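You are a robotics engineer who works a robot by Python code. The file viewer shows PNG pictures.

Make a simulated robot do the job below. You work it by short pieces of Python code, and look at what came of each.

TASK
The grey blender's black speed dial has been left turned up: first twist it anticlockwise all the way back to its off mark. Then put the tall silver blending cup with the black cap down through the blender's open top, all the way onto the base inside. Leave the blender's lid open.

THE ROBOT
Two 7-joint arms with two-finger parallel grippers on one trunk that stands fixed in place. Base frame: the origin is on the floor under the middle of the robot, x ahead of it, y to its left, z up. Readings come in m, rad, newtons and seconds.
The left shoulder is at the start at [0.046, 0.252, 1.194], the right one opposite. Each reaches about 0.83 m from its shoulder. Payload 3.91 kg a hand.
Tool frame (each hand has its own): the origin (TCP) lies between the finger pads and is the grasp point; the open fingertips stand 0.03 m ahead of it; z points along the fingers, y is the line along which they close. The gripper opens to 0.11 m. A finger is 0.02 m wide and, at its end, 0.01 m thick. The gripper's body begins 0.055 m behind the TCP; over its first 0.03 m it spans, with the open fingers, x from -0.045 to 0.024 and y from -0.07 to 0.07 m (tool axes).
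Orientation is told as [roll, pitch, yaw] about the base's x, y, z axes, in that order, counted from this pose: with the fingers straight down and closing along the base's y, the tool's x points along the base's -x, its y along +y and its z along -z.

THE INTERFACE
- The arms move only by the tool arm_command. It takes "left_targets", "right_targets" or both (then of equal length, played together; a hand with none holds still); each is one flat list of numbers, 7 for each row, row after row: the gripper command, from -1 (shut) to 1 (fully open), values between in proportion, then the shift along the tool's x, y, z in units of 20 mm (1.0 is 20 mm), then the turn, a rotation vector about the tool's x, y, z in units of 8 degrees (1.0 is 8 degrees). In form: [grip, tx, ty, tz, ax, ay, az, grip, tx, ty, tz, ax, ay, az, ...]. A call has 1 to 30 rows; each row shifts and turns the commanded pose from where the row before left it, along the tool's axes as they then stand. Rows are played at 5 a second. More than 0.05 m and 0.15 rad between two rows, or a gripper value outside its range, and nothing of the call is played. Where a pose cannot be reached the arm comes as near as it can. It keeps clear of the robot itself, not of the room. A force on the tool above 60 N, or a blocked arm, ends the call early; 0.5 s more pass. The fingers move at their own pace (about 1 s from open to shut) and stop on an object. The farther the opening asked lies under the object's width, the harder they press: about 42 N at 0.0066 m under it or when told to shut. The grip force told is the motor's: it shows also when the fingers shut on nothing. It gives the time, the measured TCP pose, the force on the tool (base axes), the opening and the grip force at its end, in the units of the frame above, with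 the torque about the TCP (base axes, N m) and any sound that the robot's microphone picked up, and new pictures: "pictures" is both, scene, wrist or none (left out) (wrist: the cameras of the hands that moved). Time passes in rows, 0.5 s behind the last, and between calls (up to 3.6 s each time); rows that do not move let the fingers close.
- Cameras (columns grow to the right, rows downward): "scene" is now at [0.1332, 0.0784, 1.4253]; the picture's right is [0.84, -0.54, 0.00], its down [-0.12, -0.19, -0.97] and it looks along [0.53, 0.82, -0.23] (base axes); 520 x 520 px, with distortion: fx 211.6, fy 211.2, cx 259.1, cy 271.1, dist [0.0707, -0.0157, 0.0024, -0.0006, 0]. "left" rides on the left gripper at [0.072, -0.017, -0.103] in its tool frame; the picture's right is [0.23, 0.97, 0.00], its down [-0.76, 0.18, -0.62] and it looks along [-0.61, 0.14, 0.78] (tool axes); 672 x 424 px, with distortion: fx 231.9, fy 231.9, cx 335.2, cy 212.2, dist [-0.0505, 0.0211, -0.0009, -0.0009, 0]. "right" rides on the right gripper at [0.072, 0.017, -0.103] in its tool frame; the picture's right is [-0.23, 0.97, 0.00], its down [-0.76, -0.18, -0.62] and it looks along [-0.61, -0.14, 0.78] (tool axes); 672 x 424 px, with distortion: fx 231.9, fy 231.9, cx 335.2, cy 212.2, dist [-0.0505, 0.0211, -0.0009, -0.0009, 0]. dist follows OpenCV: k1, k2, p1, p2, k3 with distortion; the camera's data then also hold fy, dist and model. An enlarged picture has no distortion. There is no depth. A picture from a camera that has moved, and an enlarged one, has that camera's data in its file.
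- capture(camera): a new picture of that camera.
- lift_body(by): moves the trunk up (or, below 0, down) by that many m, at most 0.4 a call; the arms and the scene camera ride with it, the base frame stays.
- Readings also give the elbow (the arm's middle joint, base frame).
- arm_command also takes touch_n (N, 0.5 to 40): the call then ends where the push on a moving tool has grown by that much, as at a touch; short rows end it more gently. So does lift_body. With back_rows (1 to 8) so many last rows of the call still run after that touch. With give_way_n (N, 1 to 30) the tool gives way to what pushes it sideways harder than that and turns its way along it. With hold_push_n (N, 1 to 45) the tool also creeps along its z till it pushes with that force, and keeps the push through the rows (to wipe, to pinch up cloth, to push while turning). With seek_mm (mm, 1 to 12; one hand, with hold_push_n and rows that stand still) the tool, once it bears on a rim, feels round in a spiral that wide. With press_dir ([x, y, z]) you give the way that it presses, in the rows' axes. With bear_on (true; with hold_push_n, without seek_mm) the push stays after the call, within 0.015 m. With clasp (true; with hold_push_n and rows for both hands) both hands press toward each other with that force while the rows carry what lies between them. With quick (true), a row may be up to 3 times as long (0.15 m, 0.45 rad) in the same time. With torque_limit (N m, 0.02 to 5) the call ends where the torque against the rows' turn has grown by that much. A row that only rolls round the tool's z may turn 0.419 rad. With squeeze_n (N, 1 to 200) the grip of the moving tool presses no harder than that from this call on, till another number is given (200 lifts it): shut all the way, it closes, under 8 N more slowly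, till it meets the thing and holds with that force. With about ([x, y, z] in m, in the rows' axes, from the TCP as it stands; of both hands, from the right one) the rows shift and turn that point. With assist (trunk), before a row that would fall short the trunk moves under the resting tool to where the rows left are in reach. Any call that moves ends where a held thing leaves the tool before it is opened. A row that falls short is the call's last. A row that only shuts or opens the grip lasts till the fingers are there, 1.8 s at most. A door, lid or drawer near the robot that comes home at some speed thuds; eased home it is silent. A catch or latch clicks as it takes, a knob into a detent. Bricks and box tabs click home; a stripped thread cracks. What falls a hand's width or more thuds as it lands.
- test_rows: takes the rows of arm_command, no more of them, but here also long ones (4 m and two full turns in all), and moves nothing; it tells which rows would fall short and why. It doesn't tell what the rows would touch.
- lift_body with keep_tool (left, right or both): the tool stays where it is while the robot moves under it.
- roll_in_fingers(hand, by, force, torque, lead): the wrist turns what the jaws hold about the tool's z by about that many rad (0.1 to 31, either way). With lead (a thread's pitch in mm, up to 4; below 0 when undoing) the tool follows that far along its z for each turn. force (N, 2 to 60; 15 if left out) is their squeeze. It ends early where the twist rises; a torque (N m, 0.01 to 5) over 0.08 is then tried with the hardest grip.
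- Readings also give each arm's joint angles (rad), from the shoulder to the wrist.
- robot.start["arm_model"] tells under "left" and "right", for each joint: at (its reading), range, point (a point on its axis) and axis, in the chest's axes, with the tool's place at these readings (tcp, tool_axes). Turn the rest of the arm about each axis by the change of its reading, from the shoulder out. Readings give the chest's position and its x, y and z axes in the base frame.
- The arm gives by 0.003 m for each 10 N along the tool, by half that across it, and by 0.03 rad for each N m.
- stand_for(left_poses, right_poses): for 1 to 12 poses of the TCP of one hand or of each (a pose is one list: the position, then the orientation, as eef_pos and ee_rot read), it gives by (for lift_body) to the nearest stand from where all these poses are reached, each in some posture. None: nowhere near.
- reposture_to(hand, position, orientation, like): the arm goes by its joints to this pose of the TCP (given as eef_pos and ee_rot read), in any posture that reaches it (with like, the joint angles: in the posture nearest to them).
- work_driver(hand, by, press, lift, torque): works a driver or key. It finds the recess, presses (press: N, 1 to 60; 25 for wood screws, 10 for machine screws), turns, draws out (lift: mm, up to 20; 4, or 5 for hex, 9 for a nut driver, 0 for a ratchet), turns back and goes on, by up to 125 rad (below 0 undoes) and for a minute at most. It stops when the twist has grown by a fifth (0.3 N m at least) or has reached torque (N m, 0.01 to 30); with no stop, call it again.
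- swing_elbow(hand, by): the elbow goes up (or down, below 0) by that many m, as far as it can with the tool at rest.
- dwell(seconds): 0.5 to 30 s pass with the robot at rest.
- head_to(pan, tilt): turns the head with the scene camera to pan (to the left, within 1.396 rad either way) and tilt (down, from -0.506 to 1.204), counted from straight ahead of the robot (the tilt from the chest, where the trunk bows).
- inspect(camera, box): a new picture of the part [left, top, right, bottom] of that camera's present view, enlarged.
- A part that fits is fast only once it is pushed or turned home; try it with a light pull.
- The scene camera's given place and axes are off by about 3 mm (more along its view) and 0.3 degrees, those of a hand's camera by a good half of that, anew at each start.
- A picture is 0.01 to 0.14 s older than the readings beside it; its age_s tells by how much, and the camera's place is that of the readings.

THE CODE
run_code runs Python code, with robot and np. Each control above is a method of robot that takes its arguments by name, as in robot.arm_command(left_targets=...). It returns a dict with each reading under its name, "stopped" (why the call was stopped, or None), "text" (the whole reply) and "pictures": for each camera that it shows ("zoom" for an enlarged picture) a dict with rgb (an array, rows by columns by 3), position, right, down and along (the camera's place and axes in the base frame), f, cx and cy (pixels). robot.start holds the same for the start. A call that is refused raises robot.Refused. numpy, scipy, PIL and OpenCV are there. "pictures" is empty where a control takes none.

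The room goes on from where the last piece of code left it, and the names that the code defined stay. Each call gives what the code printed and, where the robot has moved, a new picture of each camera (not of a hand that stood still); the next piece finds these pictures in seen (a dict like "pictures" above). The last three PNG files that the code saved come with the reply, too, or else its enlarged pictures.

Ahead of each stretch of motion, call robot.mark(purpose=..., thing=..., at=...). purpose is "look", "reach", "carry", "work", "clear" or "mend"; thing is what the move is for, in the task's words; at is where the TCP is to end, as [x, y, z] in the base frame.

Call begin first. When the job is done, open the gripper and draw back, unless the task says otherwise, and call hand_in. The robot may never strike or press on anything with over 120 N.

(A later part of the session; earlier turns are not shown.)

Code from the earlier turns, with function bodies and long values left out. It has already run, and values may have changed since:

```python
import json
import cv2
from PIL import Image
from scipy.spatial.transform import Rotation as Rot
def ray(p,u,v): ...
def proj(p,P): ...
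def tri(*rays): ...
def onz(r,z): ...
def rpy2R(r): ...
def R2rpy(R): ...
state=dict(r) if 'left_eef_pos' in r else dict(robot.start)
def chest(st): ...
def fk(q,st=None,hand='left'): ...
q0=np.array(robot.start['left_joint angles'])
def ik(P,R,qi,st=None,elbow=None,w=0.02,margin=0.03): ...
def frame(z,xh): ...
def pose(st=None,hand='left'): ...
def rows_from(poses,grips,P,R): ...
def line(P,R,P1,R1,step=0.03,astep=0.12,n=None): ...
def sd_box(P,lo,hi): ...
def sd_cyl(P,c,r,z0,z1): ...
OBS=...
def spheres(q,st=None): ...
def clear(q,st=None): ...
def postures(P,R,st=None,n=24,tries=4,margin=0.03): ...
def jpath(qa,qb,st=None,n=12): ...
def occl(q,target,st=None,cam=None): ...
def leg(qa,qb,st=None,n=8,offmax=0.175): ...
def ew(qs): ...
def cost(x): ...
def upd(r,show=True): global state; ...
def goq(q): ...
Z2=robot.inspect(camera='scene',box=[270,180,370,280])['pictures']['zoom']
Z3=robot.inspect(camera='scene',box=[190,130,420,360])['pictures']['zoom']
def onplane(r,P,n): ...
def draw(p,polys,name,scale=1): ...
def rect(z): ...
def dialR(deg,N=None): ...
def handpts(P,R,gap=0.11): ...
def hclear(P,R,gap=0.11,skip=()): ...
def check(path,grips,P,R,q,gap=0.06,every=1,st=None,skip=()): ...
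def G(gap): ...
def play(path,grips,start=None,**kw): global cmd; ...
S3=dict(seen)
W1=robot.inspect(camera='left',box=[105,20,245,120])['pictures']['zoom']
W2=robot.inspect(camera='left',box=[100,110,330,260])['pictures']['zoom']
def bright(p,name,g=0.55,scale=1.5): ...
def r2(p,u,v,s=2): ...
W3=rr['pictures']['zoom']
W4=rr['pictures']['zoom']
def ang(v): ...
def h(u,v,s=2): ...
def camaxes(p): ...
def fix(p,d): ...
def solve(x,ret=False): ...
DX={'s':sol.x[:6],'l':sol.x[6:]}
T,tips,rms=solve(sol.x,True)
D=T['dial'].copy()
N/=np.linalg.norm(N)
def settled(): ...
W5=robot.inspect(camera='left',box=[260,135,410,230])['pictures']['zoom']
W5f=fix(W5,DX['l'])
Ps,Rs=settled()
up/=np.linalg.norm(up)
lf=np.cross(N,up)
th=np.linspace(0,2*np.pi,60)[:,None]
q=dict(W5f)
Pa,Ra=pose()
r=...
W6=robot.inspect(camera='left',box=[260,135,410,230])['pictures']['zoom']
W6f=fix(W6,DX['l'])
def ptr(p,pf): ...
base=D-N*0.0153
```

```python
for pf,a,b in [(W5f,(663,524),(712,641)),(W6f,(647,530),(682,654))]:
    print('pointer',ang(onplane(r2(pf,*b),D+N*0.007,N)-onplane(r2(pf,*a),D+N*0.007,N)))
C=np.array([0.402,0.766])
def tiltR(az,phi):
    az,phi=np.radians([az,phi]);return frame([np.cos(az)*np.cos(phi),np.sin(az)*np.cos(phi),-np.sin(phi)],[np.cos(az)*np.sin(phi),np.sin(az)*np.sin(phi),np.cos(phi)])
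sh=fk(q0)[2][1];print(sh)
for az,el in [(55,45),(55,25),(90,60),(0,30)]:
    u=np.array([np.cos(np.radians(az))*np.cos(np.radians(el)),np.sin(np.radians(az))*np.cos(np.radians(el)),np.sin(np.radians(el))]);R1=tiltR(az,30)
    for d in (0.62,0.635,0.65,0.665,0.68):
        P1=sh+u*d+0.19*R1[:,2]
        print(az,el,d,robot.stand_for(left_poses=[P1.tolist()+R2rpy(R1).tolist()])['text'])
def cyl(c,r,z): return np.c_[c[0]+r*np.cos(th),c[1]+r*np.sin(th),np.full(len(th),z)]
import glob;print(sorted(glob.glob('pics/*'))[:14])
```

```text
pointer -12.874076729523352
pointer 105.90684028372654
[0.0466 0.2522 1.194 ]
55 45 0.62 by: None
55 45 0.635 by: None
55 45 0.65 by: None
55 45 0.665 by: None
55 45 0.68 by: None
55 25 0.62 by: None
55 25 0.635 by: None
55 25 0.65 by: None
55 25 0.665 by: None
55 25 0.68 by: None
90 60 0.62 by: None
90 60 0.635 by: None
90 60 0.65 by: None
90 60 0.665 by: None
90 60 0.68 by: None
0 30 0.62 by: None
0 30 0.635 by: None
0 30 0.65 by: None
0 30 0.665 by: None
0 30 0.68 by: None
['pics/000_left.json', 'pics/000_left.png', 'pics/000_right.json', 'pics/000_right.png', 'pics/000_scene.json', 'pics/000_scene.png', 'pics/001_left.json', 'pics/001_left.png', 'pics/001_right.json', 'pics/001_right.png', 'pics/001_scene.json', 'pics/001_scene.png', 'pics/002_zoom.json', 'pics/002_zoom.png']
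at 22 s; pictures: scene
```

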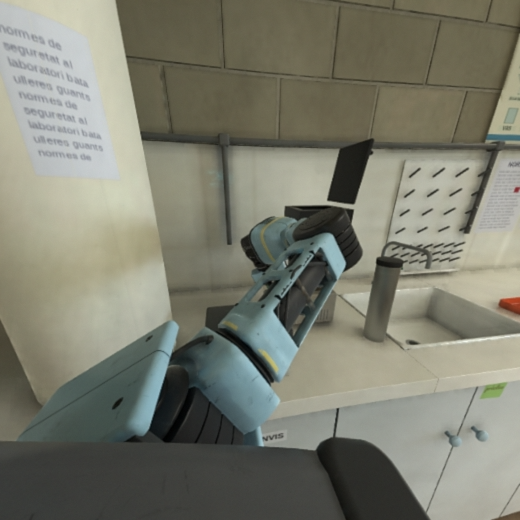

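```python
for az,el in [(55,45),(55,25),(30,60),(0,30),(0,0)]:
    u=np.array([np.cos(np.radians(az))*np.cos(np.radians(el)),np.sin(np.radians(az))*np.cos(np.radians(el)),np.sin(np.radians(el))]);R1=tiltR(az,10)
    o=[]
    for d in (0.5,0.55,0.58,0.6,0.62,0.635,0.65,0.665):
        P1=sh+u*d+0.19*R1[:,2]
        o.append((d,robot.stand_for(left_poses=[P1.tolist()+R2rpy(R1).tolist()])['by']))
    print(az,el,o)
def load(n):
    d=json.load(open(f'pics/{n}.json'));d={k:(np.array(v) if isinstance(v,list) else v) for k,v in d.items()};d['rgb']=np.array(Image.open(f'pics/{n}.png').convert('RGB'));return d
Za=load('002_zoom');Zb=load('003_zoom');print(Za.keys())
Zc=robot.inspect(camera='scene',box=[335,250,435,350])['pictures']['zoom']
bright(Za,'a.png',0.7,2);bright(Zb,'b.png',0.7,2);bright(Zc,'c.png',0.7,2)
```

```text
55 45 [(0.5, 0.0), (0.55, 0.0), (0.58, 0.0), (0.6, 0.0), (0.62, None), (0.635, None), (0.65, None), (0.665, None)]
55 25 [(0.5, 0.0), (0.55, 0.0), (0.58, 0.0), (0.6, 0.0), (0.62, None), (0.635, None), (0.65, None), (0.665, None)]
30 60 [(0.5, 0.0), (0.55, 0.0), (0.58, 0.0), (0.6, 0.0), (0.62, None), (0.635, None), (0.65, None), (0.665, None)]
0 30 [(0.5, 0.0), (0.55, 0.0), (0.58, 0.0), (0.6, 0.0), (0.62, None), (0.635, None), (0.65, None), (0.665, None)]
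0 0 [(0.5, 0.0), (0.55, -0.1), (0.58, -0.1), (0.6, -0.1), (0.62, -0.1), (0.635, None), (0.65, None), (0.665, None)]
dict_keys(['position', 'right', 'down', 'along', 'f', 'cx', 'cy', 'age_s', 'rgb'])
at 22 s; pictures: scene, a.png, b.png, c.png
```

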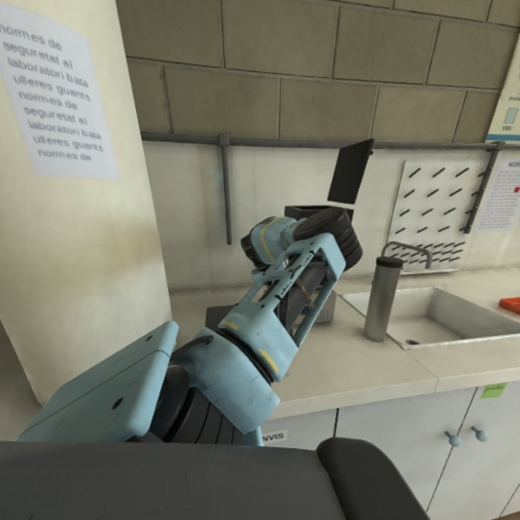

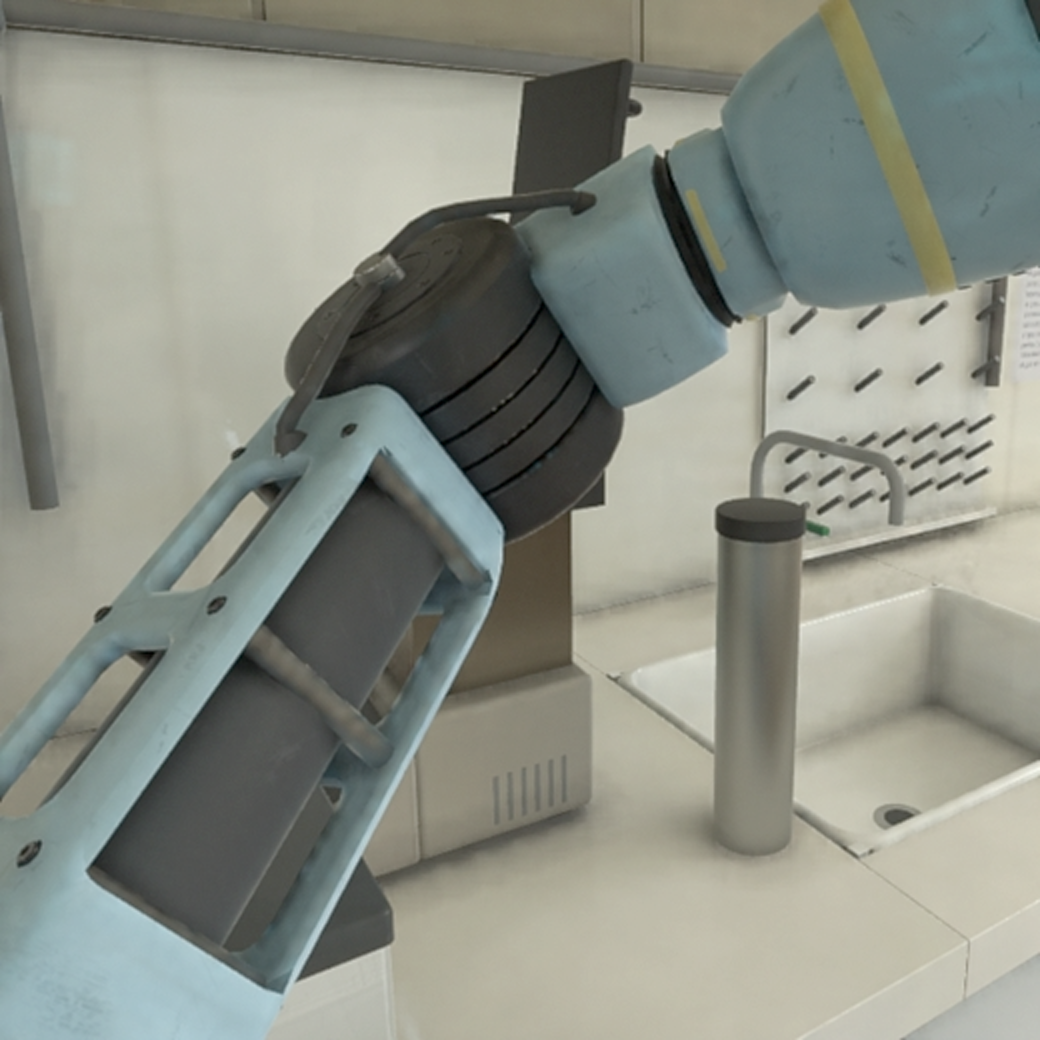

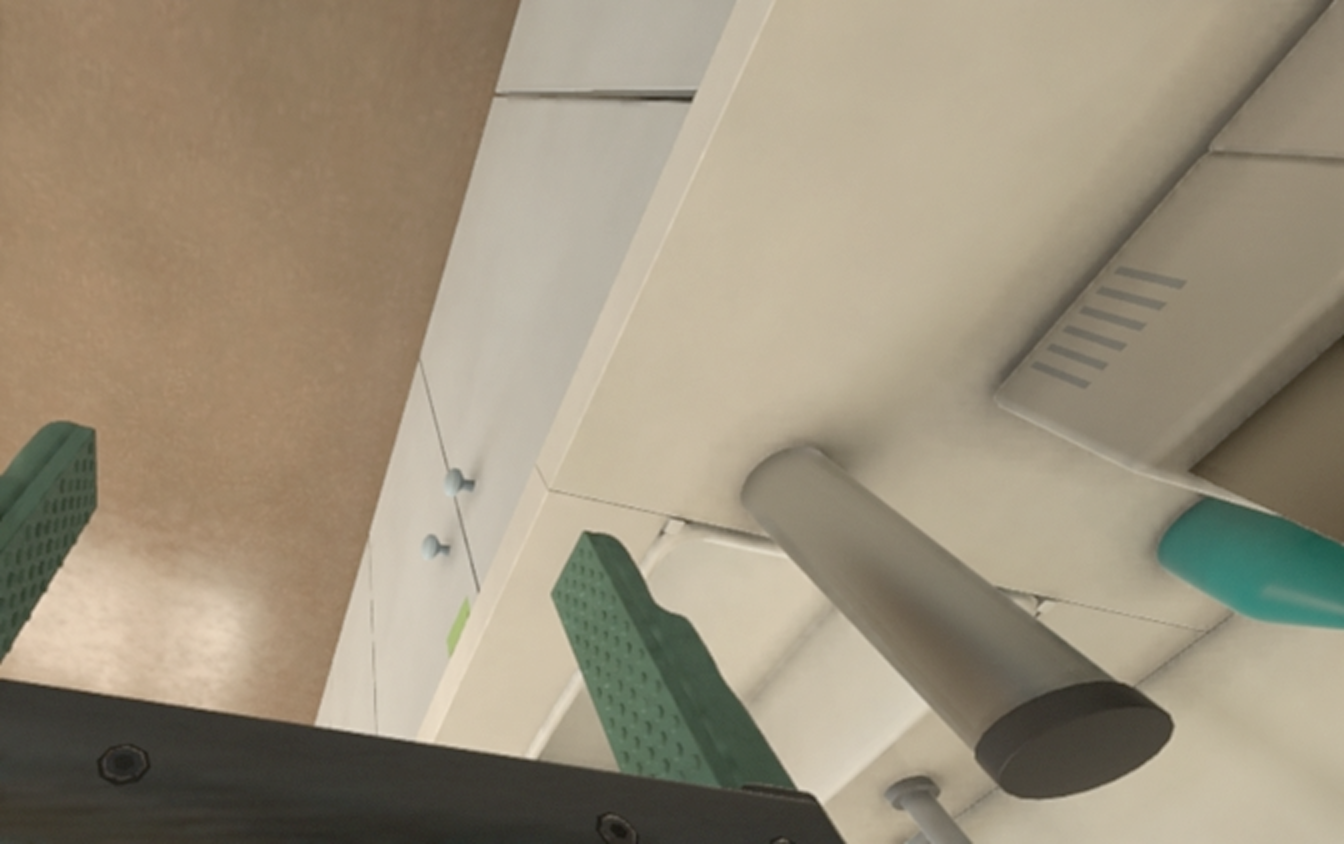

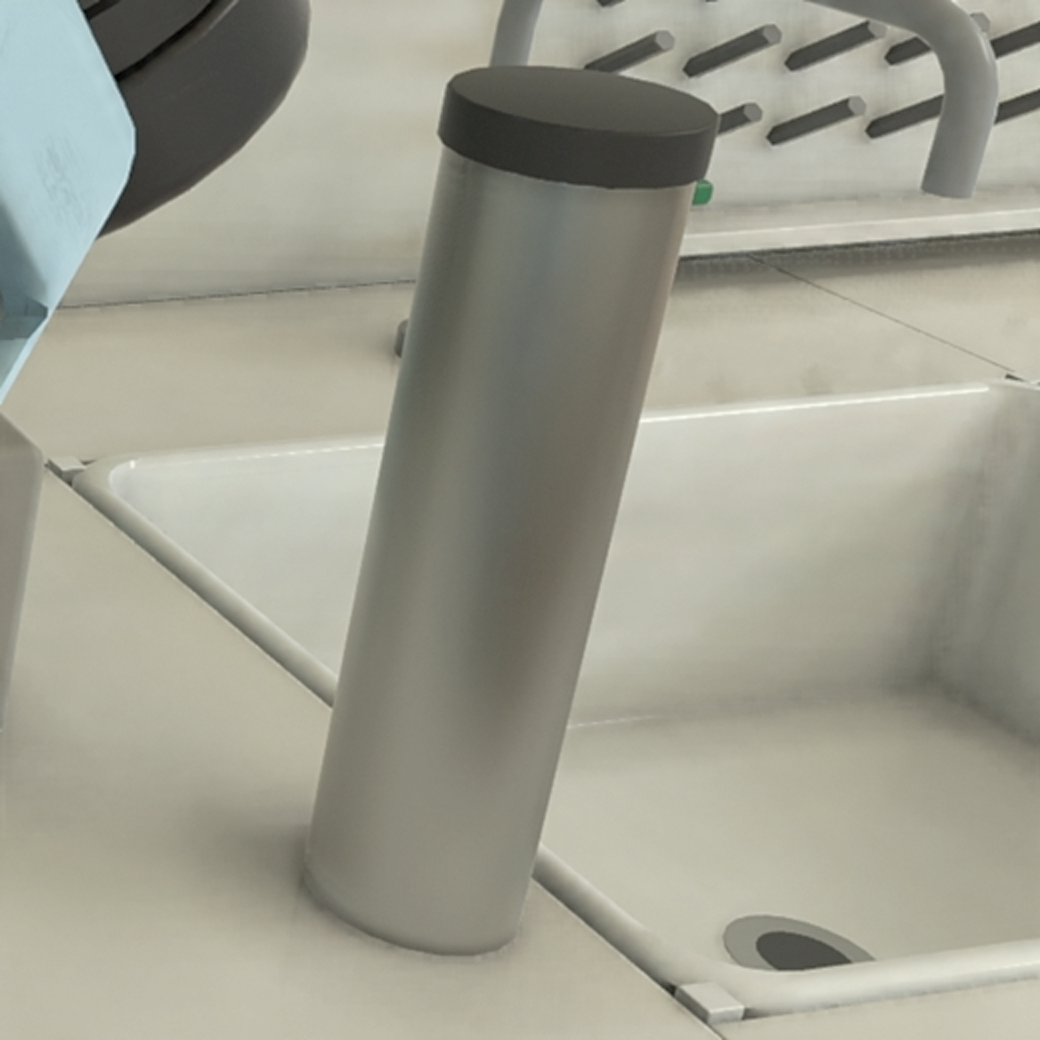

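```python
Zaf,Zbf,Zcf=fix(Za,DX['s']),fix(Zb,DX['l']),fix(Zc,DX['s'])
top,e=tri(r2(Zaf,761,510),r2(Zbf,1085,752),r2(Zcf,583,101));print(top,e)
print('counter',tri(r2(Zaf,969,938),r2(Zbf,549,490)))
def sil(r,c):
    o,d=r;d2=d[:2]/np.linalg.norm(d[:2]);v=c[:2]-o[:2];return d2[0]*v[1]-d2[1]*v[0]
print('cap',[sil(r2(Zcf,*u),top) for u in[(442,110),(716,145)]],'body',[sil(r2(Zcf,*u),top) for u in[(425,240),(672,280),(310,840),(540,850)]],[sil(r2(Zbf,*u),top) for u in[(900,667),(1050,630),(770,538),(860,483)]])
def front(r,c,rad):
    o,d=r;a=d[:2]@d[:2];v=o[:2]-c[:2];b=v@d[:2];t=(-b-np.sqrt(b*b-a*(v@v-rad*rad)))/a;return o+t*d
print('bottom',front(r2(Zcf,420,950),top,0.028),front(r2(Zaf,755,856),top,0.028),'cap lower edge',front(r2(Zcf,570,183),top,0.032))
Z2f=fix(Z2,DX['s']);W2f=fix(W2,DX['l']);Z3f=fix(Z3,DX['s'])
ny=np.array([0.02,1,0])
for n,uv in dict(tl=(161,163),tr=(437,158),lid0=(432,133)).items(): print(n,onplane(ray(Z2f,*uv),T['box_nb'],ny))
print('lid top',onplane(ray(Z3f,412,24),T['box_nb'],ny))
print('inner far',onz(r2(W2f,1123,636),T['box_ft'][2]),onz(r2(W2f,1197,587),T['box_ft'][2]))
nx=np.array([1,-0.02,0])
print('tower wall',[onplane(r2(fix(W1,DX['l']),*uv),T['tow_n'],nx) for uv in[(370,688),(445,713)]],[onplane(r2(fix(W3,DX['l']),*uv),T['tow_n'],nx) for uv in[(1104,644),(1041,665)]])
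print('box wall',[onplane(r2(W2f,*uv),T['box_nb'],nx) for uv in[(361,160),(457,183),(1160,588),(1197,587)]])
```

```text
[0.5508 0.5881 1.2362] [0.0007361059671558184, 0.00012961868293371852, 0.0006895978623150213]
counter (array([0.5975, 0.427 , 0.982 ]), [0.0005373379394580963, 0.0005373379394581205])
cap [np.float64(-0.031360106660799636), np.float64(0.03180354146644698)] body [np.float64(-0.02939660530501398), np.float64(0.029258272594175627), np.float64(-0.0289214974324436), np.float64(0.030002055590043986)] [np.float64(0.02789796109261669), np.float64(-0.027114467767808126), np.float64(0.030717370926237553), np.float64(-0.027807239583249446)]
bottom [0.5365 0.564  0.9847] [0.534  0.5657 0.9836] cap lower edge [0.5305 0.5634 1.2228]
tl [0.3223 0.6849 1.3634]
tr [0.4843 0.6816 1.3637]
lid0 [0.4791 0.6817 1.3772]
lid top [0.5019 0.6813 1.5372]
inner far [0.34   0.8192 1.3687] [0.323  0.8374 1.3687]
tower wall [array([0.3391, 0.7067, 1.0995]), array([0.3393, 0.7177, 1.1   ])] [array([0.3415, 0.8295, 1.1036]), array([0.3413, 0.8181, 1.1018])]
box wall [array([0.3209, 0.6848, 1.2292]), array([0.3212, 0.7028, 1.23  ]), array([0.3236, 0.8228, 1.3673]), array([0.324 , 0.8392, 1.3678])]
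at 22 s; pictures: none, as the robot has not moved
```

```python
Ps,Rs=settled()
for az,el in [(55,50),(90,50),(20,50)]:
    u=np.array([np.cos(np.radians(az))*np.cos(np.radians(el)),np.sin(np.radians(az))*np.cos(np.radians(el)),np.sin(np.radians(el))]);R1=tiltR(az,25)
    for d in (0.62,0.635,0.645,0.655,0.67,0.685):
        P1=sh+u*d+0.19*R1[:,2]
        L=[(Ps+N*0.2,Rs),(P1,R1)]
        print(az,d,robot.test_rows(left_targets=rows_from(L,[-1,-1],Ps,Rs))['text'])
im=S3['scene']['rgb'][90:200,225:335];Image.fromarray(cv2.resize((255*(im/255.)**0.6).astype(np.uint8),None,fx=8,fy=8,interpolation=cv2.INTER_CUBIC)).save('a.png')
```

```text
55 0.62 every row is in reach
55 0.635 every row is in reach
55 0.645 every row is in reach
55 0.655 left hand would fall short: row 2 (row 2: joint 1 at its end (1 is at the shoulder); short by 0.012 m and 0.07 rad; the last pose is in reach with the trunk moved by 0.05 m; with assist the robot looks for a place from which the rows are in reach)
55 0.67 left hand would fall short: row 2 (row 2: joint 1 at its end (1 is at the shoulder); short by 0.03 m and 0.175 rad; the last pose is in reach with the trunk moved by 0.05 m; with assist the robot looks for a place from which the rows are in reach)
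55 0.685 left hand would fall short: row 2 (row 2: joint 1 at its end (1 is at the shoulder); short by 0.051 m and 0.314 rad; no clear posture reaches the last pose from here; with assist the robot looks for a place from which the rows are in reach)
90 0.62 left hand would fall short: row 2 (row 2: joint 1 at its end (1 is at the shoulder); short by 0.01 m and 0.087 rad; another posture of the arm reaches the last pose; with assist the robot looks for a place from which the rows are in reach)
90 0.635 left hand would fall short: row 2 (row 2: joint 1 at its end (1 is at the shoulder); short by 0.025 m and 0.192 rad; another posture of the arm reaches the last pose; with assist the robot looks for a place from which the rows are in reach)
90 0.645 left hand would fall short: row 2 (row 2: joint 1 at its end (1 is at the shoulder); short by 0.036 m and 0.279 rad; another posture of the arm reaches the last pose; with assist the robot looks for a place from which the rows are in reach)
90 0.655 left hand would fall short: row 2 (row 2: joint 1 at its end (1 is at the shoulder); short by 0.048 m and 0.384 rad; the last pose is in reach with the trunk moved by 0.05 m; with assist the robot looks for a place from which the rows are in reach)
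90 0.67 left hand would fall short: row 2 (row 2: joint 1 at its end (1 is at the shoulder); short by 0.067 m and 0.506 rad; the last pose is in reach with the trunk moved by 0.05 m; with assist the robot looks for a place from which the rows are in reach)
90 0.685 left hand would fall short: row 2 (row 2: joint 1 at its end (1 is at the shoulder); short by 0.088 m and 0.646 rad; the last pose is in reach with the trunk moved by 0.05 m; with assist the robot looks for a place from which the rows are in reach)
20 0.62 every row is in reach
20 0.635 every row is in reach
20 0.645 every row is in reach
20 0.655 left hand would fall short: row 2 (row 2: joint 7 at its end (1 is at the shoulder); short by 0.016 m and 0.052 rad; the last pose is in reach with the trunk moved by 0.05 m; with assist the robot looks for a place from which the rows are in reach)
20 0.67 left hand would fall short: row 2 (row 2: the arm is stretched; short by 0.041 m and 0.14 rad; no clear posture reaches the last pose from here; it does with the tool turned by [0.175, -0.489, 0.0] rad about the base axes; with assist the robot looks for a place from which the rows are in reach)
20 0.685 left hand would fall short: row 2 (row 2: the arm is stretched; short by 0.067 m and 0.227 rad; no clear posture reaches the last pose from here; with assist the robot looks for a place from which the rows are in reach)
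at 22 s; pictures: scene, a.png
```

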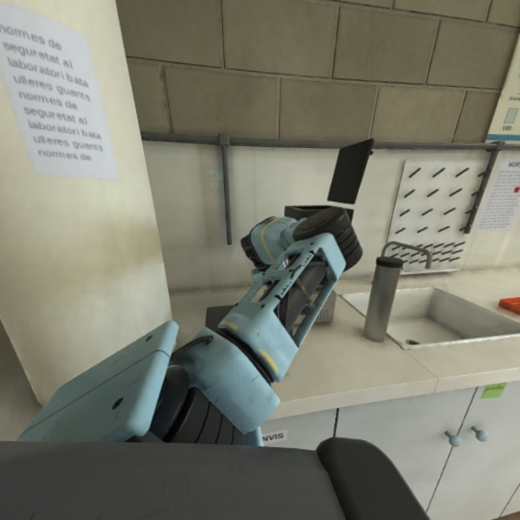

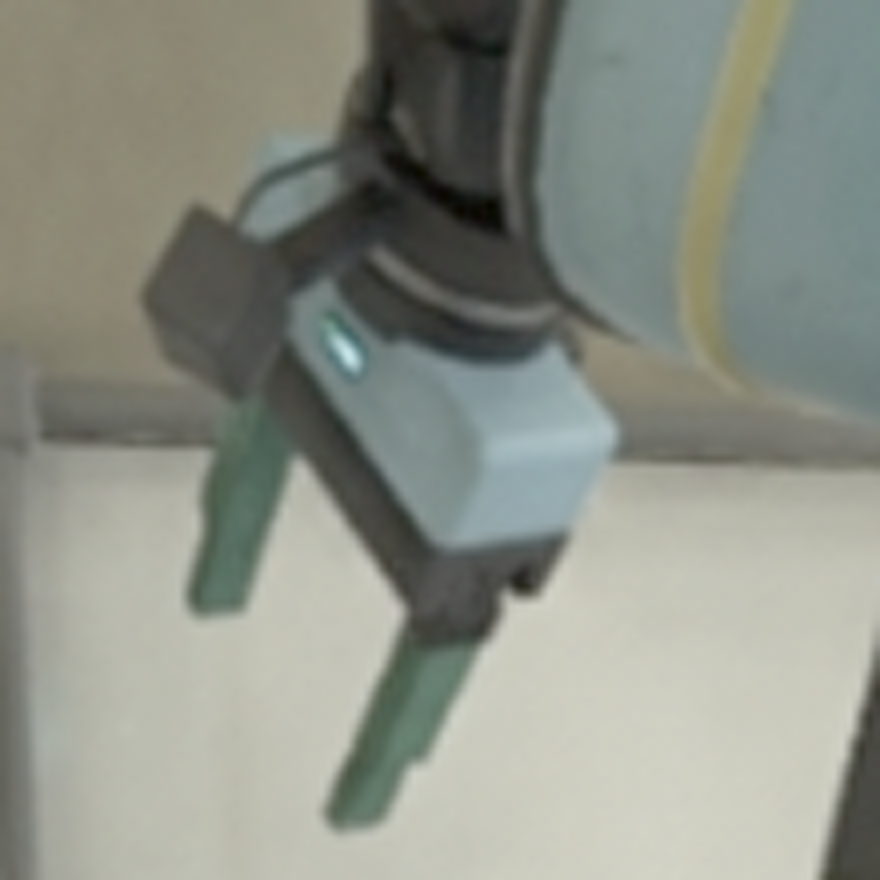

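```python
C=np.array([0.4035,0.765]);ZR=1.366;H=0.254;RC=0.0293;YB=-0.02
def cupR(az,tau):
    a=np.radians(az);return Rot.from_rotvec(-np.radians(tau)*np.array([-np.sin(a),np.cos(a),0])).as_matrix()
def tool_for(b,az,tau,phi0,gz=0.008,gd=0.007):
    Rc=cupR(az,tau);R=Rc@tiltR(az,phi0);return b+Rc[:,2]*(H-gd)-gz*R[:,2],R
def wallgap(X):
    L=(X[:,:2]-C)@Rot.from_euler('z',YB).as_matrix()[:2,:2];m=np.abs(L).max(1);z=X[:,2]
    def sd(m0,m1,z0,z1):
        d=np.stack([np.maximum(m0-m,m-m1),np.maximum(z0-z,z-z1)],1);return np.linalg.norm(np.maximum(d,0),axis=1)+np.minimum(d.max(1),0)
    return np.minimum(sd(0.061,0.081,1.228,ZR),sd(0.05,0.081,1.0,1.235))
tt=np.linspace(0,2*np.pi,24,endpoint=False)
CP=np.array([[RC*np.cos(a),RC*np.sin(a),z] for a in tt for z in np.linspace(0,H,52)])
def cupgap(b,Rc): return wallgap(b+CP@Rc.T).min()
for nm,sh_ in [('low',sh),('high',np.array([0.012,0.252,1.255]))]:
  for phi0 in (45,55):
    o=[]
    for zb in (1.39,1.36,1.33,1.30,1.27,1.24,1.2,1.15,1.1):
        best=None
        for tau in range(0,50,2):
            for s_ in (0,-0.005,0.005,-0.01,0.01,-0.015,0.015,-0.02,0.02):
                b=np.r_[C+s_*np.array([0.62,0.785]),zb];P,R=tool_for(b,52,tau,phi0)
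                if np.linalg.norm(P-0.19*R[:,2]-sh_)<0.628 and cupgap(b,cupR(52,tau))>0.015: best=(zb,tau,s_);break
            if best:break
        o.append(best)
    print(nm,phi0,o)
```

```text
low 45 [(1.39, 20, 0), (1.36, 16, -0.005), (1.33, 12, -0.01), (1.3, 10, 0), (1.27, 6, -0.005), (1.24, 4, 0), (1.2, 0, 0), (1.15, 0, 0), (1.1, 0, 0)]
low 55 [(1.39, 24, -0.01), (1.36, 20, -0.015), (1.33, 18, 0), (1.3, 16, 0), (1.27, 12, 0.005), (1.24, 10, 0.005), (1.2, 6, 0), (1.15, 0, -0.005), (1.1, 0, 0)]
high 45 [(1.39, 14, -0.01), (1.36, 10, -0.015), (1.33, 8, -0.005), (1.3, 4, -0.015), (1.27, 2, -0.01), (1.24, 0, 0), (1.2, 0, 0), (1.15, 0, 0), (1.1, 0, 0)]
high 55 [(1.39, 18, -0.02), (1.36, 16, -0.005), (1.33, 14, 0), (1.3, 10, -0.005), (1.27, 8, 0), (1.24, 6, 0), (1.2, 2, 0), (1.15, 0, 0), (1.1, 0, 0)]
at 22 s; pictures: none, as the robot has not moved
```

```python
CUP=np.array([0.5508,0.5881,0.982])
for nm,(P1,R1) in [('grasp',tool_for(CUP,38,0,50)),('entry',tool_for(np.r_[C,1.39],52,26,50)),('end',tool_for(np.r_[C,1.10],52,0,50))]:
    print(nm,P1)
    for a_,q,E in postures(P1,R1,n=12,tries=10):
        if q[5]<0 and q[1]<1.6 and a_<=210: print(a_,q.round(2),E.round(2),clear(q))
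```

```text
grasp [0.5467 0.5849 1.2351]
30.0 [ 2.85 -0.    2.26  1.48 -2.32 -0.61  2.66] [0.26 0.28 1.45] (0.029, 'cup')
60.0 [ 2.55 -0.16  1.83  1.48 -1.77 -0.93  2.43] [0.32 0.23 1.38] (0.029, 'cup')
90.0 [ 2.21 -0.17  1.37  1.48 -1.38 -1.3   2.43] [0.36 0.23 1.29] (0.029, 'cup')
120.0 [ 1.9  -0.03  0.94  1.48 -1.02 -1.64  2.56] [0.38 0.27 1.2 ] (0.029, 'cup')
150.0 [ 1.67  0.22  0.56  1.48 -0.59 -1.9   2.81] [0.36 0.34 1.14] (0.029, 'cup')
210.0 [ 1.54  0.87 -0.2   1.48  0.47 -1.94 -2.71] [0.26 0.5  1.14] (-0.03, 'box')
entry [0.3323 0.6739 1.6153]
90.0 [ 2.8   0.21  0.77  0.91 -1.41 -1.46  2.61] [0.24 0.34 1.45] (0.153, 'lid')
120.0 [ 2.68  0.39  0.33  0.91 -0.94 -1.68  2.7 ] [0.25 0.39 1.42] (0.153, 'lid')
150.0 [ 2.66  0.61 -0.13  0.91 -0.44 -1.83  2.89] [0.23 0.44 1.4 ] (0.153, 'lid')
end [0.4003 0.7609 1.3531]
30.0 [ 2.94  0.3   1.84  1.05 -2.41 -0.99  2.72] [0.21 0.38 1.45] (-0.002, 'top')
60.0 [ 2.69  0.28  1.47  1.05 -1.91 -1.2   2.56] [0.27 0.37 1.41] (-0.002, 'top')
90.0 [ 2.44  0.36  1.09  1.05 -1.45 -1.47  2.53] [0.3  0.39 1.35] (-0.002, 'top')
120.0 [ 2.22  0.51  0.72  1.05 -1.   -1.72  2.62] [0.31 0.43 1.3 ] (-0.002, 'top')
210.0 [ 2.21  1.21 -0.71  1.05  0.59 -1.89 -2.9 ] [0.17 0.56 1.25] (-0.002, 'top')
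at 22 s; pictures: none, as the robot has not moved
```

```python
from scipy.spatial.transform import RotationSpline
from scipy.interpolate import PchipInterpolator
OBS['top']=lambda P:sd_box(P,[0.32,0.681,1.228],[0.486,0.847,1.368]);OBS['lid']=lambda P:sd_box(P,[0.474,0.678,1.37],[0.53,0.847,1.545])
OBS['cup']=lambda P:sd_cyl(P,CUP[:2],0.032,0.9,1.237)
def spline(keys,step=0.035,astep=0.135):
    Ps_=np.array([k[0] for k in keys]);Rs_=Rot.from_matrix([k[1] for k in keys])
    d=np.maximum(np.linalg.norm(np.diff(Ps_,axis=0),axis=1)/step,(Rs_[:-1].inv()*Rs_[1:]).magnitude()/astep);t=np.r_[0,np.cumsum(d)]
    cp=PchipInterpolator(t,Ps_);cr=RotationSpline(t,Rs_);ts=np.linspace(0,t[-1],600);Rr=cr(ts)
    s=np.r_[0,np.cumsum(np.maximum(np.linalg.norm(np.diff(cp(ts),axis=0),axis=1)/step,(Rr[:-1].inv()*Rr[1:]).magnitude()/astep))]
    n=int(np.ceil(s[-1]));tk=np.interp(np.linspace(0,s[-1],n+1)[1:],s,ts)
    return [(cp(x),cr(x).as_matrix()) for x in tk]
Ps,Rs=settled()
out=[(Ps+N*d,Rs) for d in (0.006,0.02,0.045,0.08)]
Rlook=tiltR(45,54);Plook=np.array([0.37,0.725,1.445])
mid=Rot.from_matrix(dialR(110));dl=(mid.inv()*Rot.from_matrix(Rlook)).as_rotvec()
p4=spline([out[-1],(Ps+N*0.17+[0,-0.005,0],dialR(100)),(np.array([0.215,0.72,1.37]),(mid*Rot.from_rotvec(dl*0.3)).as_matrix()),(np.array([0.28,0.72,1.445]),(mid*Rot.from_rotvec(dl*0.7)).as_matrix()),(Plook,Rlook)],astep=0.14)
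g4=[G(0.04)]*4+list(np.linspace(G(0.04),G(0.095),len(p4)))
rows=check(out+p4,g4,Ps,Rs,np.array(state['left_joint angles']),gap=0.07)
print(robot.test_rows(left_targets=rows.ravel().tolist())['text'])
```

```text
rows 22 max step 0.035 0.139
1 [0.28  0.739 1.099] [ 0.42  0.01 -0.91] [-0.16 -0.98 -0.08] [ 2.45  0.53  1.6   1.47 -1.66 -1.49 -0.6 ] 0.0 [0.28 0.45 1.33] (0.014, 'top') (-0.01, 'blender')
2 [0.274 0.739 1.111] [ 0.42  0.01 -0.91] [-0.16 -0.98 -0.08] [ 2.48  0.53  1.57  1.47 -1.68 -1.52 -0.6 ] 0.0 [0.28 0.45 1.34] (0.01, 'top') (0.001, 'blender')
3 [0.263 0.739 1.134] [ 0.42  0.01 -0.91] [-0.16 -0.98 -0.08] [ 2.51  0.52  1.52  1.46 -1.71 -1.56 -0.6 ] 0.0 [0.27 0.44 1.35] (0.013, 'top') (0.017, 'blender')
4 [0.249 0.739 1.166] [ 0.42  0.01 -0.91] [-0.16 -0.98 -0.08] [ 2.57  0.52  1.44  1.44 -1.75 -1.61 -0.59] 0.0 [0.26 0.44 1.36] (0.027, 'top') (0.031, 'blender')
5 [0.231 0.737 1.196] [ 0.42  0.01 -0.91] [-0.05 -1.   -0.03] [ 2.61  0.53  1.36  1.42 -1.78 -1.67 -0.47] 0.0 [0.25 0.44 1.37] (0.046, 'top') (0.044, 'top')
6 [0.215 0.735 1.226] [ 0.42  0.01 -0.91] [ 0.07 -1.    0.02] [ 2.66  0.53  1.29  1.39 -1.81 -1.74 -0.33] 0.0 [0.24 0.44 1.38] (0.062, 'top') (0.047, 'top')
7 [0.211 0.732 1.255] [ 0.42  0.01 -0.91] [ 0.19 -0.98  0.08] [ 2.7   0.52  1.23  1.34 -1.82 -1.79 -0.16] 0.0 [0.24 0.44 1.39] (0.069, 'top') (0.05, 'top')
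8 [0.211 0.729 1.281] [ 0.43  0.02 -0.9 ] [ 0.31 -0.94  0.13] [ 2.73  0.51  1.18  1.3  -1.82 -1.83  0.01] 0.0 [0.23 0.44 1.4 ] (0.073, 'top') (0.05, 'top')
9 [0.212 0.726 1.306] [ 0.45  0.03 -0.89] [ 0.43 -0.89  0.19] [ 2.76  0.5   1.14  1.27 -1.81 -1.86  0.18] 0.0 [0.22 0.44 1.41] (0.08, 'top') (0.051, 'top')
10 [0.212 0.723 1.328] [ 0.47  0.05 -0.88] [ 0.53 -0.81  0.24] [ 2.79  0.49  1.11  1.24 -1.79 -1.88  0.35] 0.0 [0.22 0.43 1.42] (0.09, 'top') (0.052, 'top')
11 [0.213 0.721 1.349] [ 0.49  0.08 -0.87] [ 0.62 -0.73  0.29] [ 2.81  0.47  1.08  1.21 -1.77 -1.89  0.52] 0.0 [0.22 0.43 1.42] (0.102, 'top') (0.054, 'top')
12 [0.215 0.72  1.367] [ 0.5   0.11 -0.86] [ 0.7  -0.63  0.33] [ 2.83  0.46  1.06  1.19 -1.75 -1.9   0.68] 0.0 [0.21 0.42 1.43] (0.115, 'top') (0.056, 'top')
13 [0.218 0.72  1.384] [ 0.52  0.14 -0.85] [ 0.76 -0.52  0.38] [ 2.85  0.45  1.03  1.16 -1.73 -1.89  0.85] 0.0 [0.21 0.42 1.43] (0.116, 'pillar') (0.06, 'top')
14 [0.226 0.72  1.402] [ 0.52  0.17 -0.84] [ 0.81 -0.41  0.42] [ 2.86  0.44  1.02  1.12 -1.71 -1.88  1.04] 0.0 [0.21 0.42 1.44] (0.121, 'pillar') (0.064, 'top')
15 [0.238 0.72  1.419] [ 0.52  0.21 -0.83] [ 0.84 -0.28  0.46] [ 2.87  0.43  1.01  1.07 -1.69 -1.87  1.23] 0.0 [0.21 0.41 1.44] (0.131, 'pillar') (0.065, 'top')
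16 [0.252 0.72  1.433] [ 0.52  0.24 -0.82] [ 0.85 -0.15  0.5 ] [ 2.86  0.42  1.    1.02 -1.67 -1.85  1.43] 0.0 [0.21 0.41 1.44] (0.126, 'top') (0.053, 'top')
17 [0.268 0.72  1.443] [ 0.51  0.27 -0.81] [ 0.85 -0.02  0.53] [ 2.85  0.4   1.    0.99 -1.65 -1.82  1.61] 0.0 [0.21 0.41 1.44] (0.119, 'top') (0.049, 'top')
18 [0.283 0.72  1.445] [ 0.5   0.31 -0.81] [0.83 0.11 0.55] [ 2.82  0.39  1.    0.98 -1.64 -1.79  1.78] 0.0 [0.22 0.4  1.44] (0.11, 'top') (0.041, 'top')
19 [0.301 0.721 1.445] [ 0.49  0.34 -0.81] [0.79 0.23 0.57] [ 2.78  0.38  1.01  0.97 -1.62 -1.76  1.95] 0.0 [0.23 0.4  1.43] (0.102, 'top') (0.038, 'top')
20 [0.322 0.722 1.445] [ 0.47  0.37 -0.81] [0.73 0.36 0.58] [ 2.75  0.37  1.01  0.94 -1.61 -1.72  2.13] 0.0 [0.24 0.4  1.43] (0.096, 'top') (0.041, 'top')
21 [0.345 0.723 1.445] [ 0.44  0.39 -0.81] [0.66 0.47 0.59] [ 2.72  0.37  1.01  0.87 -1.6  -1.69  2.34] 0.0 [0.25 0.4  1.42] (0.096, 'top') (0.043, 'top')
22 [0.37  0.725 1.445] [ 0.42  0.42 -0.81] [0.57 0.57 0.59] [ 2.7   0.39  1.01  0.77 -1.6  -1.67  2.56] 0.0 [0.25 0.4  1.41] (0.076, 'lid') (0.046, 'top')
every row is in reach
at 22 s; pictures: scene
```

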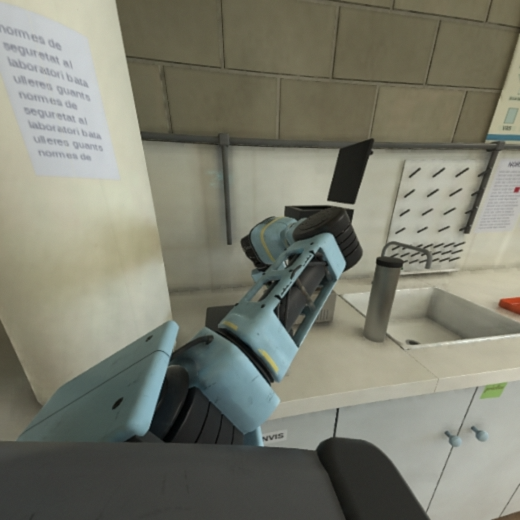

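```python
robot.mark(purpose='clear',thing="blender's speed dial",at=out[-1][0].tolist())
r=play([(Ps,Rs)]+out,G(0.038),start=(Ps,Rs))
W7=robot.inspect(camera='left',box=[260,90,410,185])['pictures']['zoom'];bright(W7,'a.png',0.55,2)
```

```text
{'stopped': None, 'time_s': 24.1, 'left_eef_pos': [0.2498, 0.7387, 1.1659], 'left_ee_rot': [-0.424, -0.084, 1.407], 'left_wrist_force': [0.3, 0.9, 1.2], 'left_wrist_torque': [-0.01, 0.01, -0.02], 'left_finger_gap': 0.0376, 'left_gripper_force': 0.1, 'left_joint angles': [2.569, 0.524, 1.443, 1.438, -1.747, -1.609, -0.59], 'left_elbow': [0.2639, 0.4449, 1.3603], 'chest position': [0.0277, -0.0, 1.2009]}
{"left joints allow a turn about the tool's z of": [2.443, -3.491]}
err [0.0012 0.0001 0.    ] [ 0.0046 -0.0011 -0.0051]
at 24 s; pictures: scene, left, a.png
```

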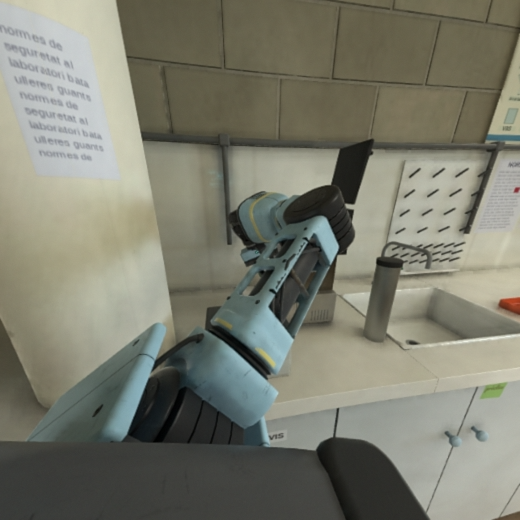

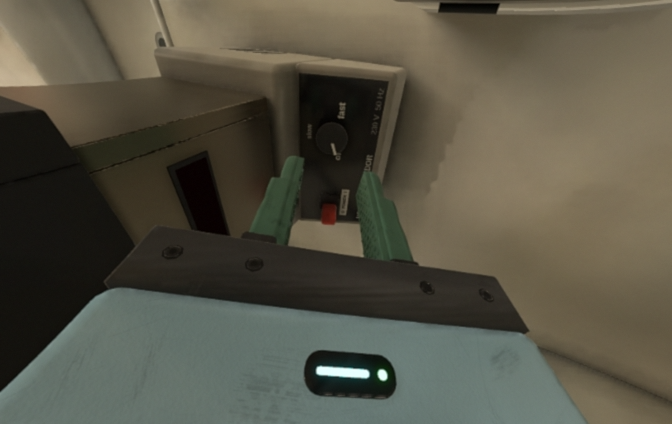

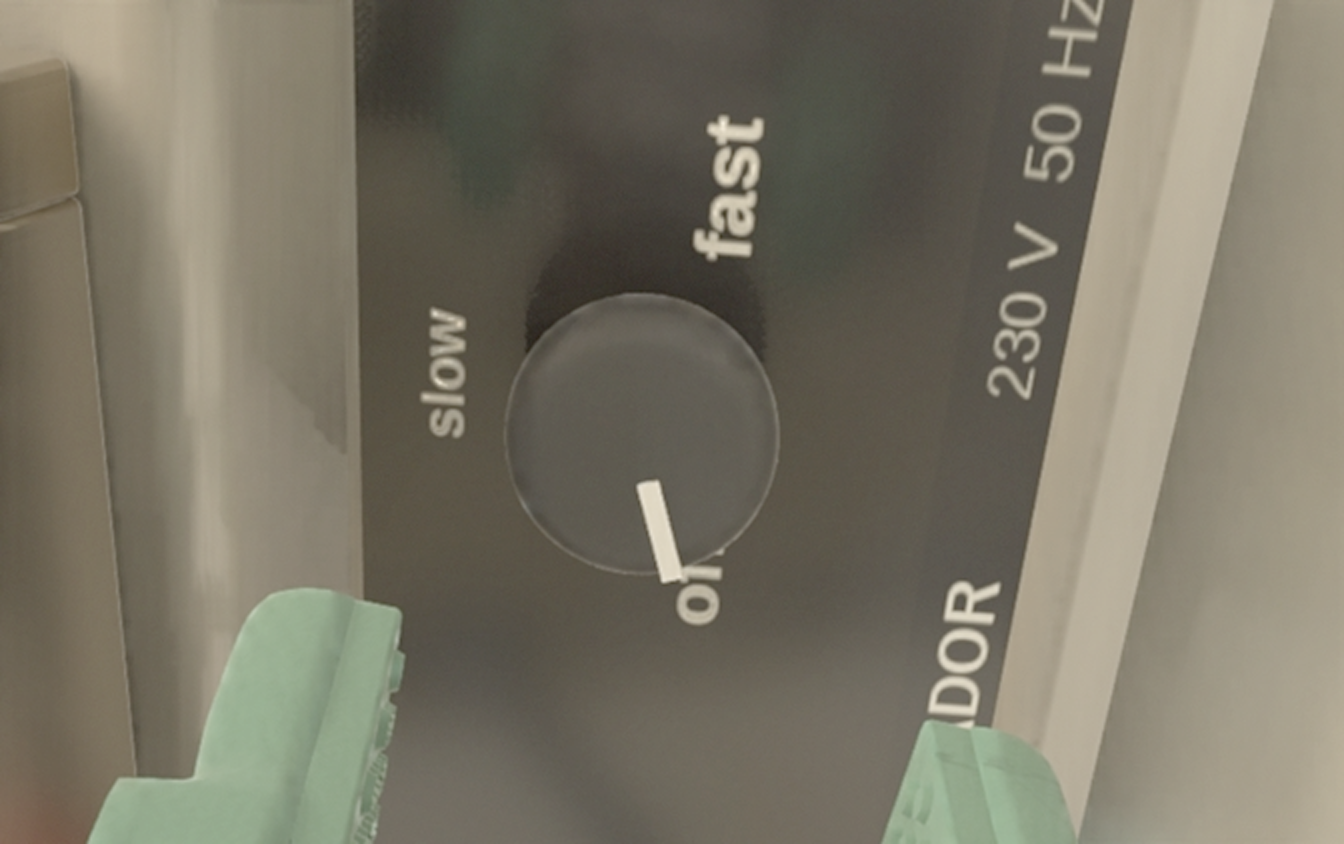

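```python
W7f=fix(W7,DX['l']);W4f=fix(W4,DX['l'])
print('dial',tri(r2(W7f,642,433),r2(W4f,644,484),r2(W5f,651,444),r2(W6f,639,451)))
D2=tri(r2(W7f,642,433),r2(W4f,644,484),r2(W5f,651,444),r2(W6f,639,451))[0]
fa,e=tri(r2(W7f,731,187),r2(W4f,390,460));print(fa,e)
o_,e=tri(r2(W7f,698,607),r2(W4f,872,176),r2(W5f,900,103));print(o_,e)
b2=D2-N*((D2-(fa+o_)/2)@N)
offc=o_+onplane(r2(W5f,862,135),b2,N)-onplane(r2(W5f,900,103),b2,N)
sl=onplane(r2(W7f,444,373),b2,N)
for n,v in dict(off=offc,slow=sl,fast=fa).items(): print(n,ang(v-b2),np.linalg.norm(v-b2))
print('pointer',ang(onplane(r2(W7f,672,581),D2+N*0.006,N)-onplane(r2(W7f,648,482),D2+N*0.006,N)),ang(onplane(r2(W7f,672,581),D2+N*0.006,N)-D2))
```

```text
dial (array([0.2907, 0.7396, 1.0752]), [0.0004860160484798829, 0.0008261792307774721, 0.0005847255808497402, 0.00010716411497208383])
[0.2898 0.7195 1.0579] [0.0003721163644338879, 0.00037211636443387763]
[0.2897 0.7647 1.0604] [0.0005142968708733855, 0.000775768391855355, 0.0005713432135331823]
off 107.00354739214151 0.02260651261896167
slow -0.21846185311252161 0.021905690801107814
fast -111.61381252514983 0.021854187753520375
pointer 105.48369259128764 103.50300441473327
at 24 s; pictures: none, as the robot has not moved
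```

```python
robot.mark(purpose='look',thing="base inside the blender's open top",at=Plook.tolist())
r=play(p4,g4[4:],start=cmd,squeeze_n=200)
W8=robot.inspect(camera='left',box=[210,0,530,230])['pictures']['zoom'];bright(W8,'a.png',0.5,2)
```

```text
{'stopped': None, 'time_s': 28.1, 'left_eef_pos': [0.3728, 0.7226, 1.4447], 'left_ee_rot': [-0.008, 0.632, -2.362], 'left_wrist_force': [0.6, 0.6, -0.6], 'left_wrist_torque': [-0.02, 0.01, 0.02], 'left_finger_gap': 0.0953, 'left_gripper_force': 0.0, 'left_joint angles': [2.683, 0.389, 0.984, 0.787, -1.569, -1.677, 2.557], 'left_elbow': [0.2521, 0.399, 1.4118], 'chest position': [0.0282, 0.0002, 1.2007]}
{"left joints allow a turn about the tool's z of": [5.585, -0.349]}
err [ 0.0028 -0.0024 -0.0003] [ 0.0072  0.0019 -0.0011]
at 28 s; pictures: scene, left, a.png
```

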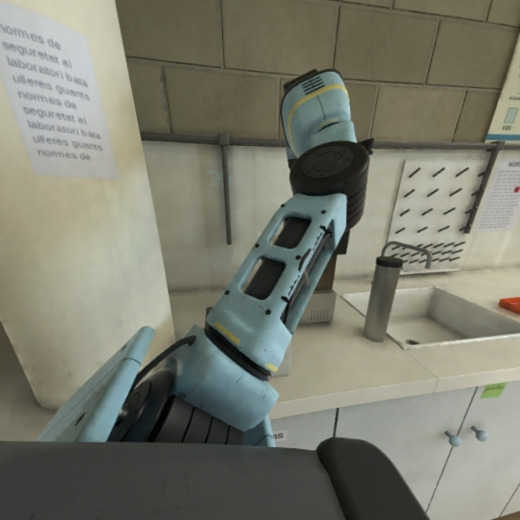

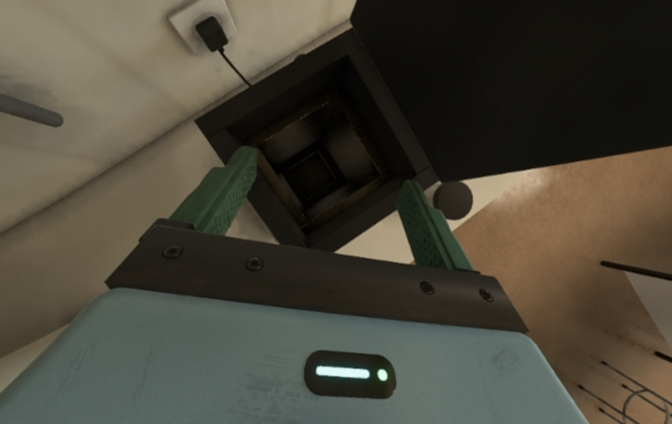

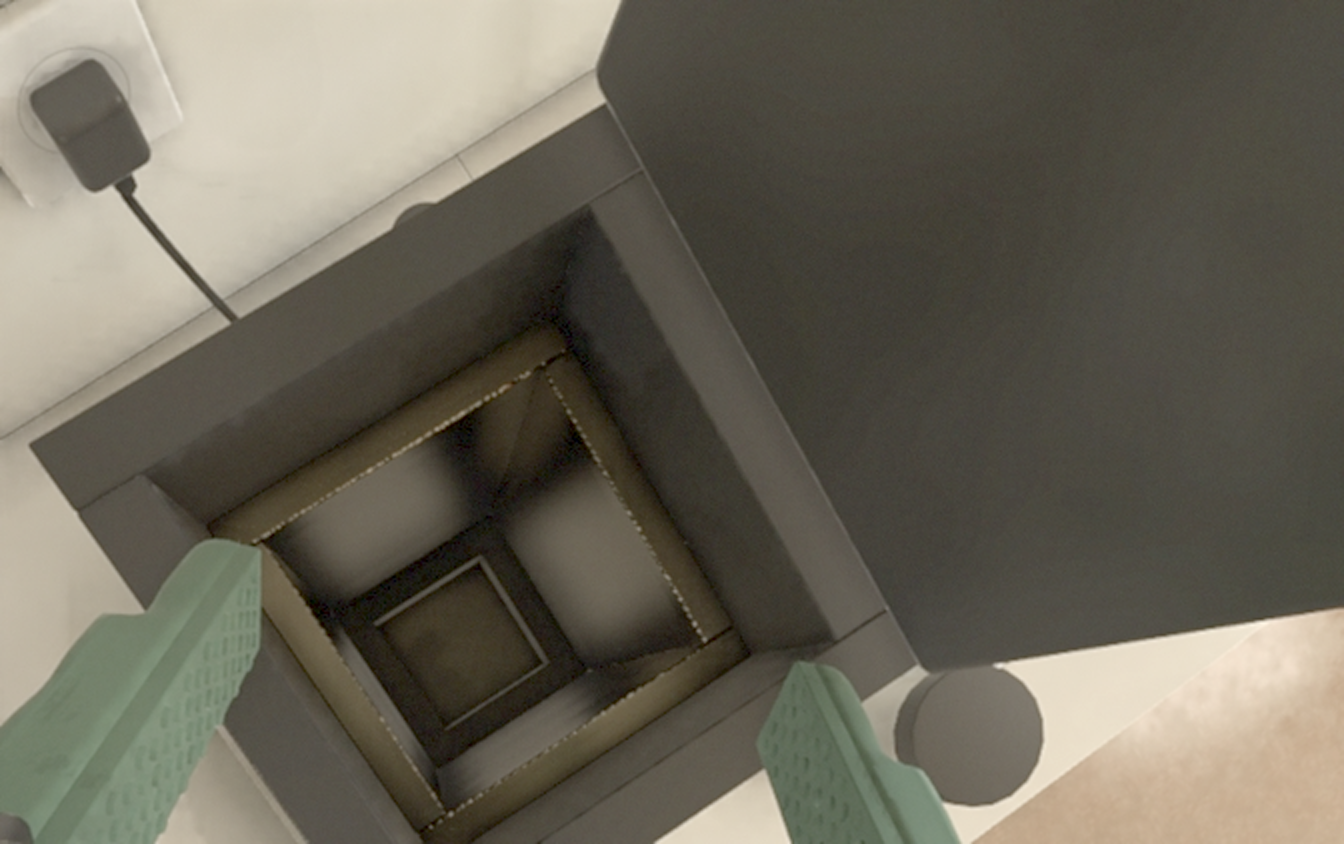

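```python
S8=dict(seen)
ims=[robot.inspect(camera='left',box=[255,140,365,212])['pictures']['zoom'] for _ in range(6)]
W9=dict(ims[0]);W9['rgb']=np.mean([i['rgb'] for i in ims],0)
print(W9['rgb'][150:260,280:380].mean())
Image.fromarray(cv2.resize((255*np.clip(W9['rgb']/60,0,1)**0.7).astype(np.uint8),None,fx=2,fy=2,interpolation=cv2.INTER_CUBIC)).save('a.png')
W8f=fix(W8,DX['l']);W9f=fix(W9,DX['l'])
print('corner',tri(r2(W8f,29,443),r2(W2f,1197,587),ray(Z2f,81,136)),tri(r2(W8f,919,663),ray(Z2f,437,158)),tri(r2(W8f,607,104),ray(Z2f,310,133)))
for n,z,uvs in [('outer',1.365,[(29,443),(607,104),(919,663)]),('inner',1.365,[(141,473),(590,203),(835,644)]),('tower o',1.229,[(208,523),(550,319),(749,655)]),('tower i',1.229,[(258,541),(544,366),(706,643),(447,814)])]:
    X=np.array([onz(r2(W8f,*u),z) for u in uvs]);print(n,X[:,:2].tolist().__repr__() if 0 else X[:,:2].ravel(),(X[0]+X[2])/2,np.linalg.norm(X[0]-X[1]),np.linalg.norm(X[1]-X[2]))
print('cup',tri(r2(W8f,978,735),r2(Zaf,761,510),r2(Zbf,1085,752),r2(Zcf,583,101)),onz(r2(W8f,978,735),1.236))
```

```text
32.93566666666666
corner (array([0.324 , 0.8391, 1.3683]), [0.00025048278482102046, 0.00042285744767767456, 0.00041487648535289384]) (array([0.4797, 0.6765, 1.3635]), [0.0012052534275595044, 0.001205253427559628]) (array([0.484 , 0.8346, 1.3684]), [0.002039051147204333, 0.0020390511472042246])
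outer [0.3236 0.8408 0.4839 0.8369 0.4776 0.6776] [0.4006 0.7592 1.365 ] 0.16031237633598944 0.15939692689337623
inner [0.3403 0.8224 0.467  0.8196 0.4608 0.6948] [0.4005 0.7586 1.365 ] 0.12673918032874135 0.12495836048593012
tower o [0.3364 0.8522 0.4965 0.847  0.4913 0.6872] [0.4138 0.7697 1.229 ] 0.16022667269466204 0.159912017157642
tower i [0.3482 0.8363 0.4838 0.8329 0.4782 0.702  0.3472 0.705 ] [0.4132 0.7692 1.229 ] 0.1356324920410271 0.13103296329030129
cup (array([0.5581, 0.5985, 1.2319]), [0.001211286476036934, 0.0006387888989901125, 0.0030975139908313723, 0.002590595129692104]) [0.5561 0.6013 1.236 ]
at 28 s; pictures: a.png
```

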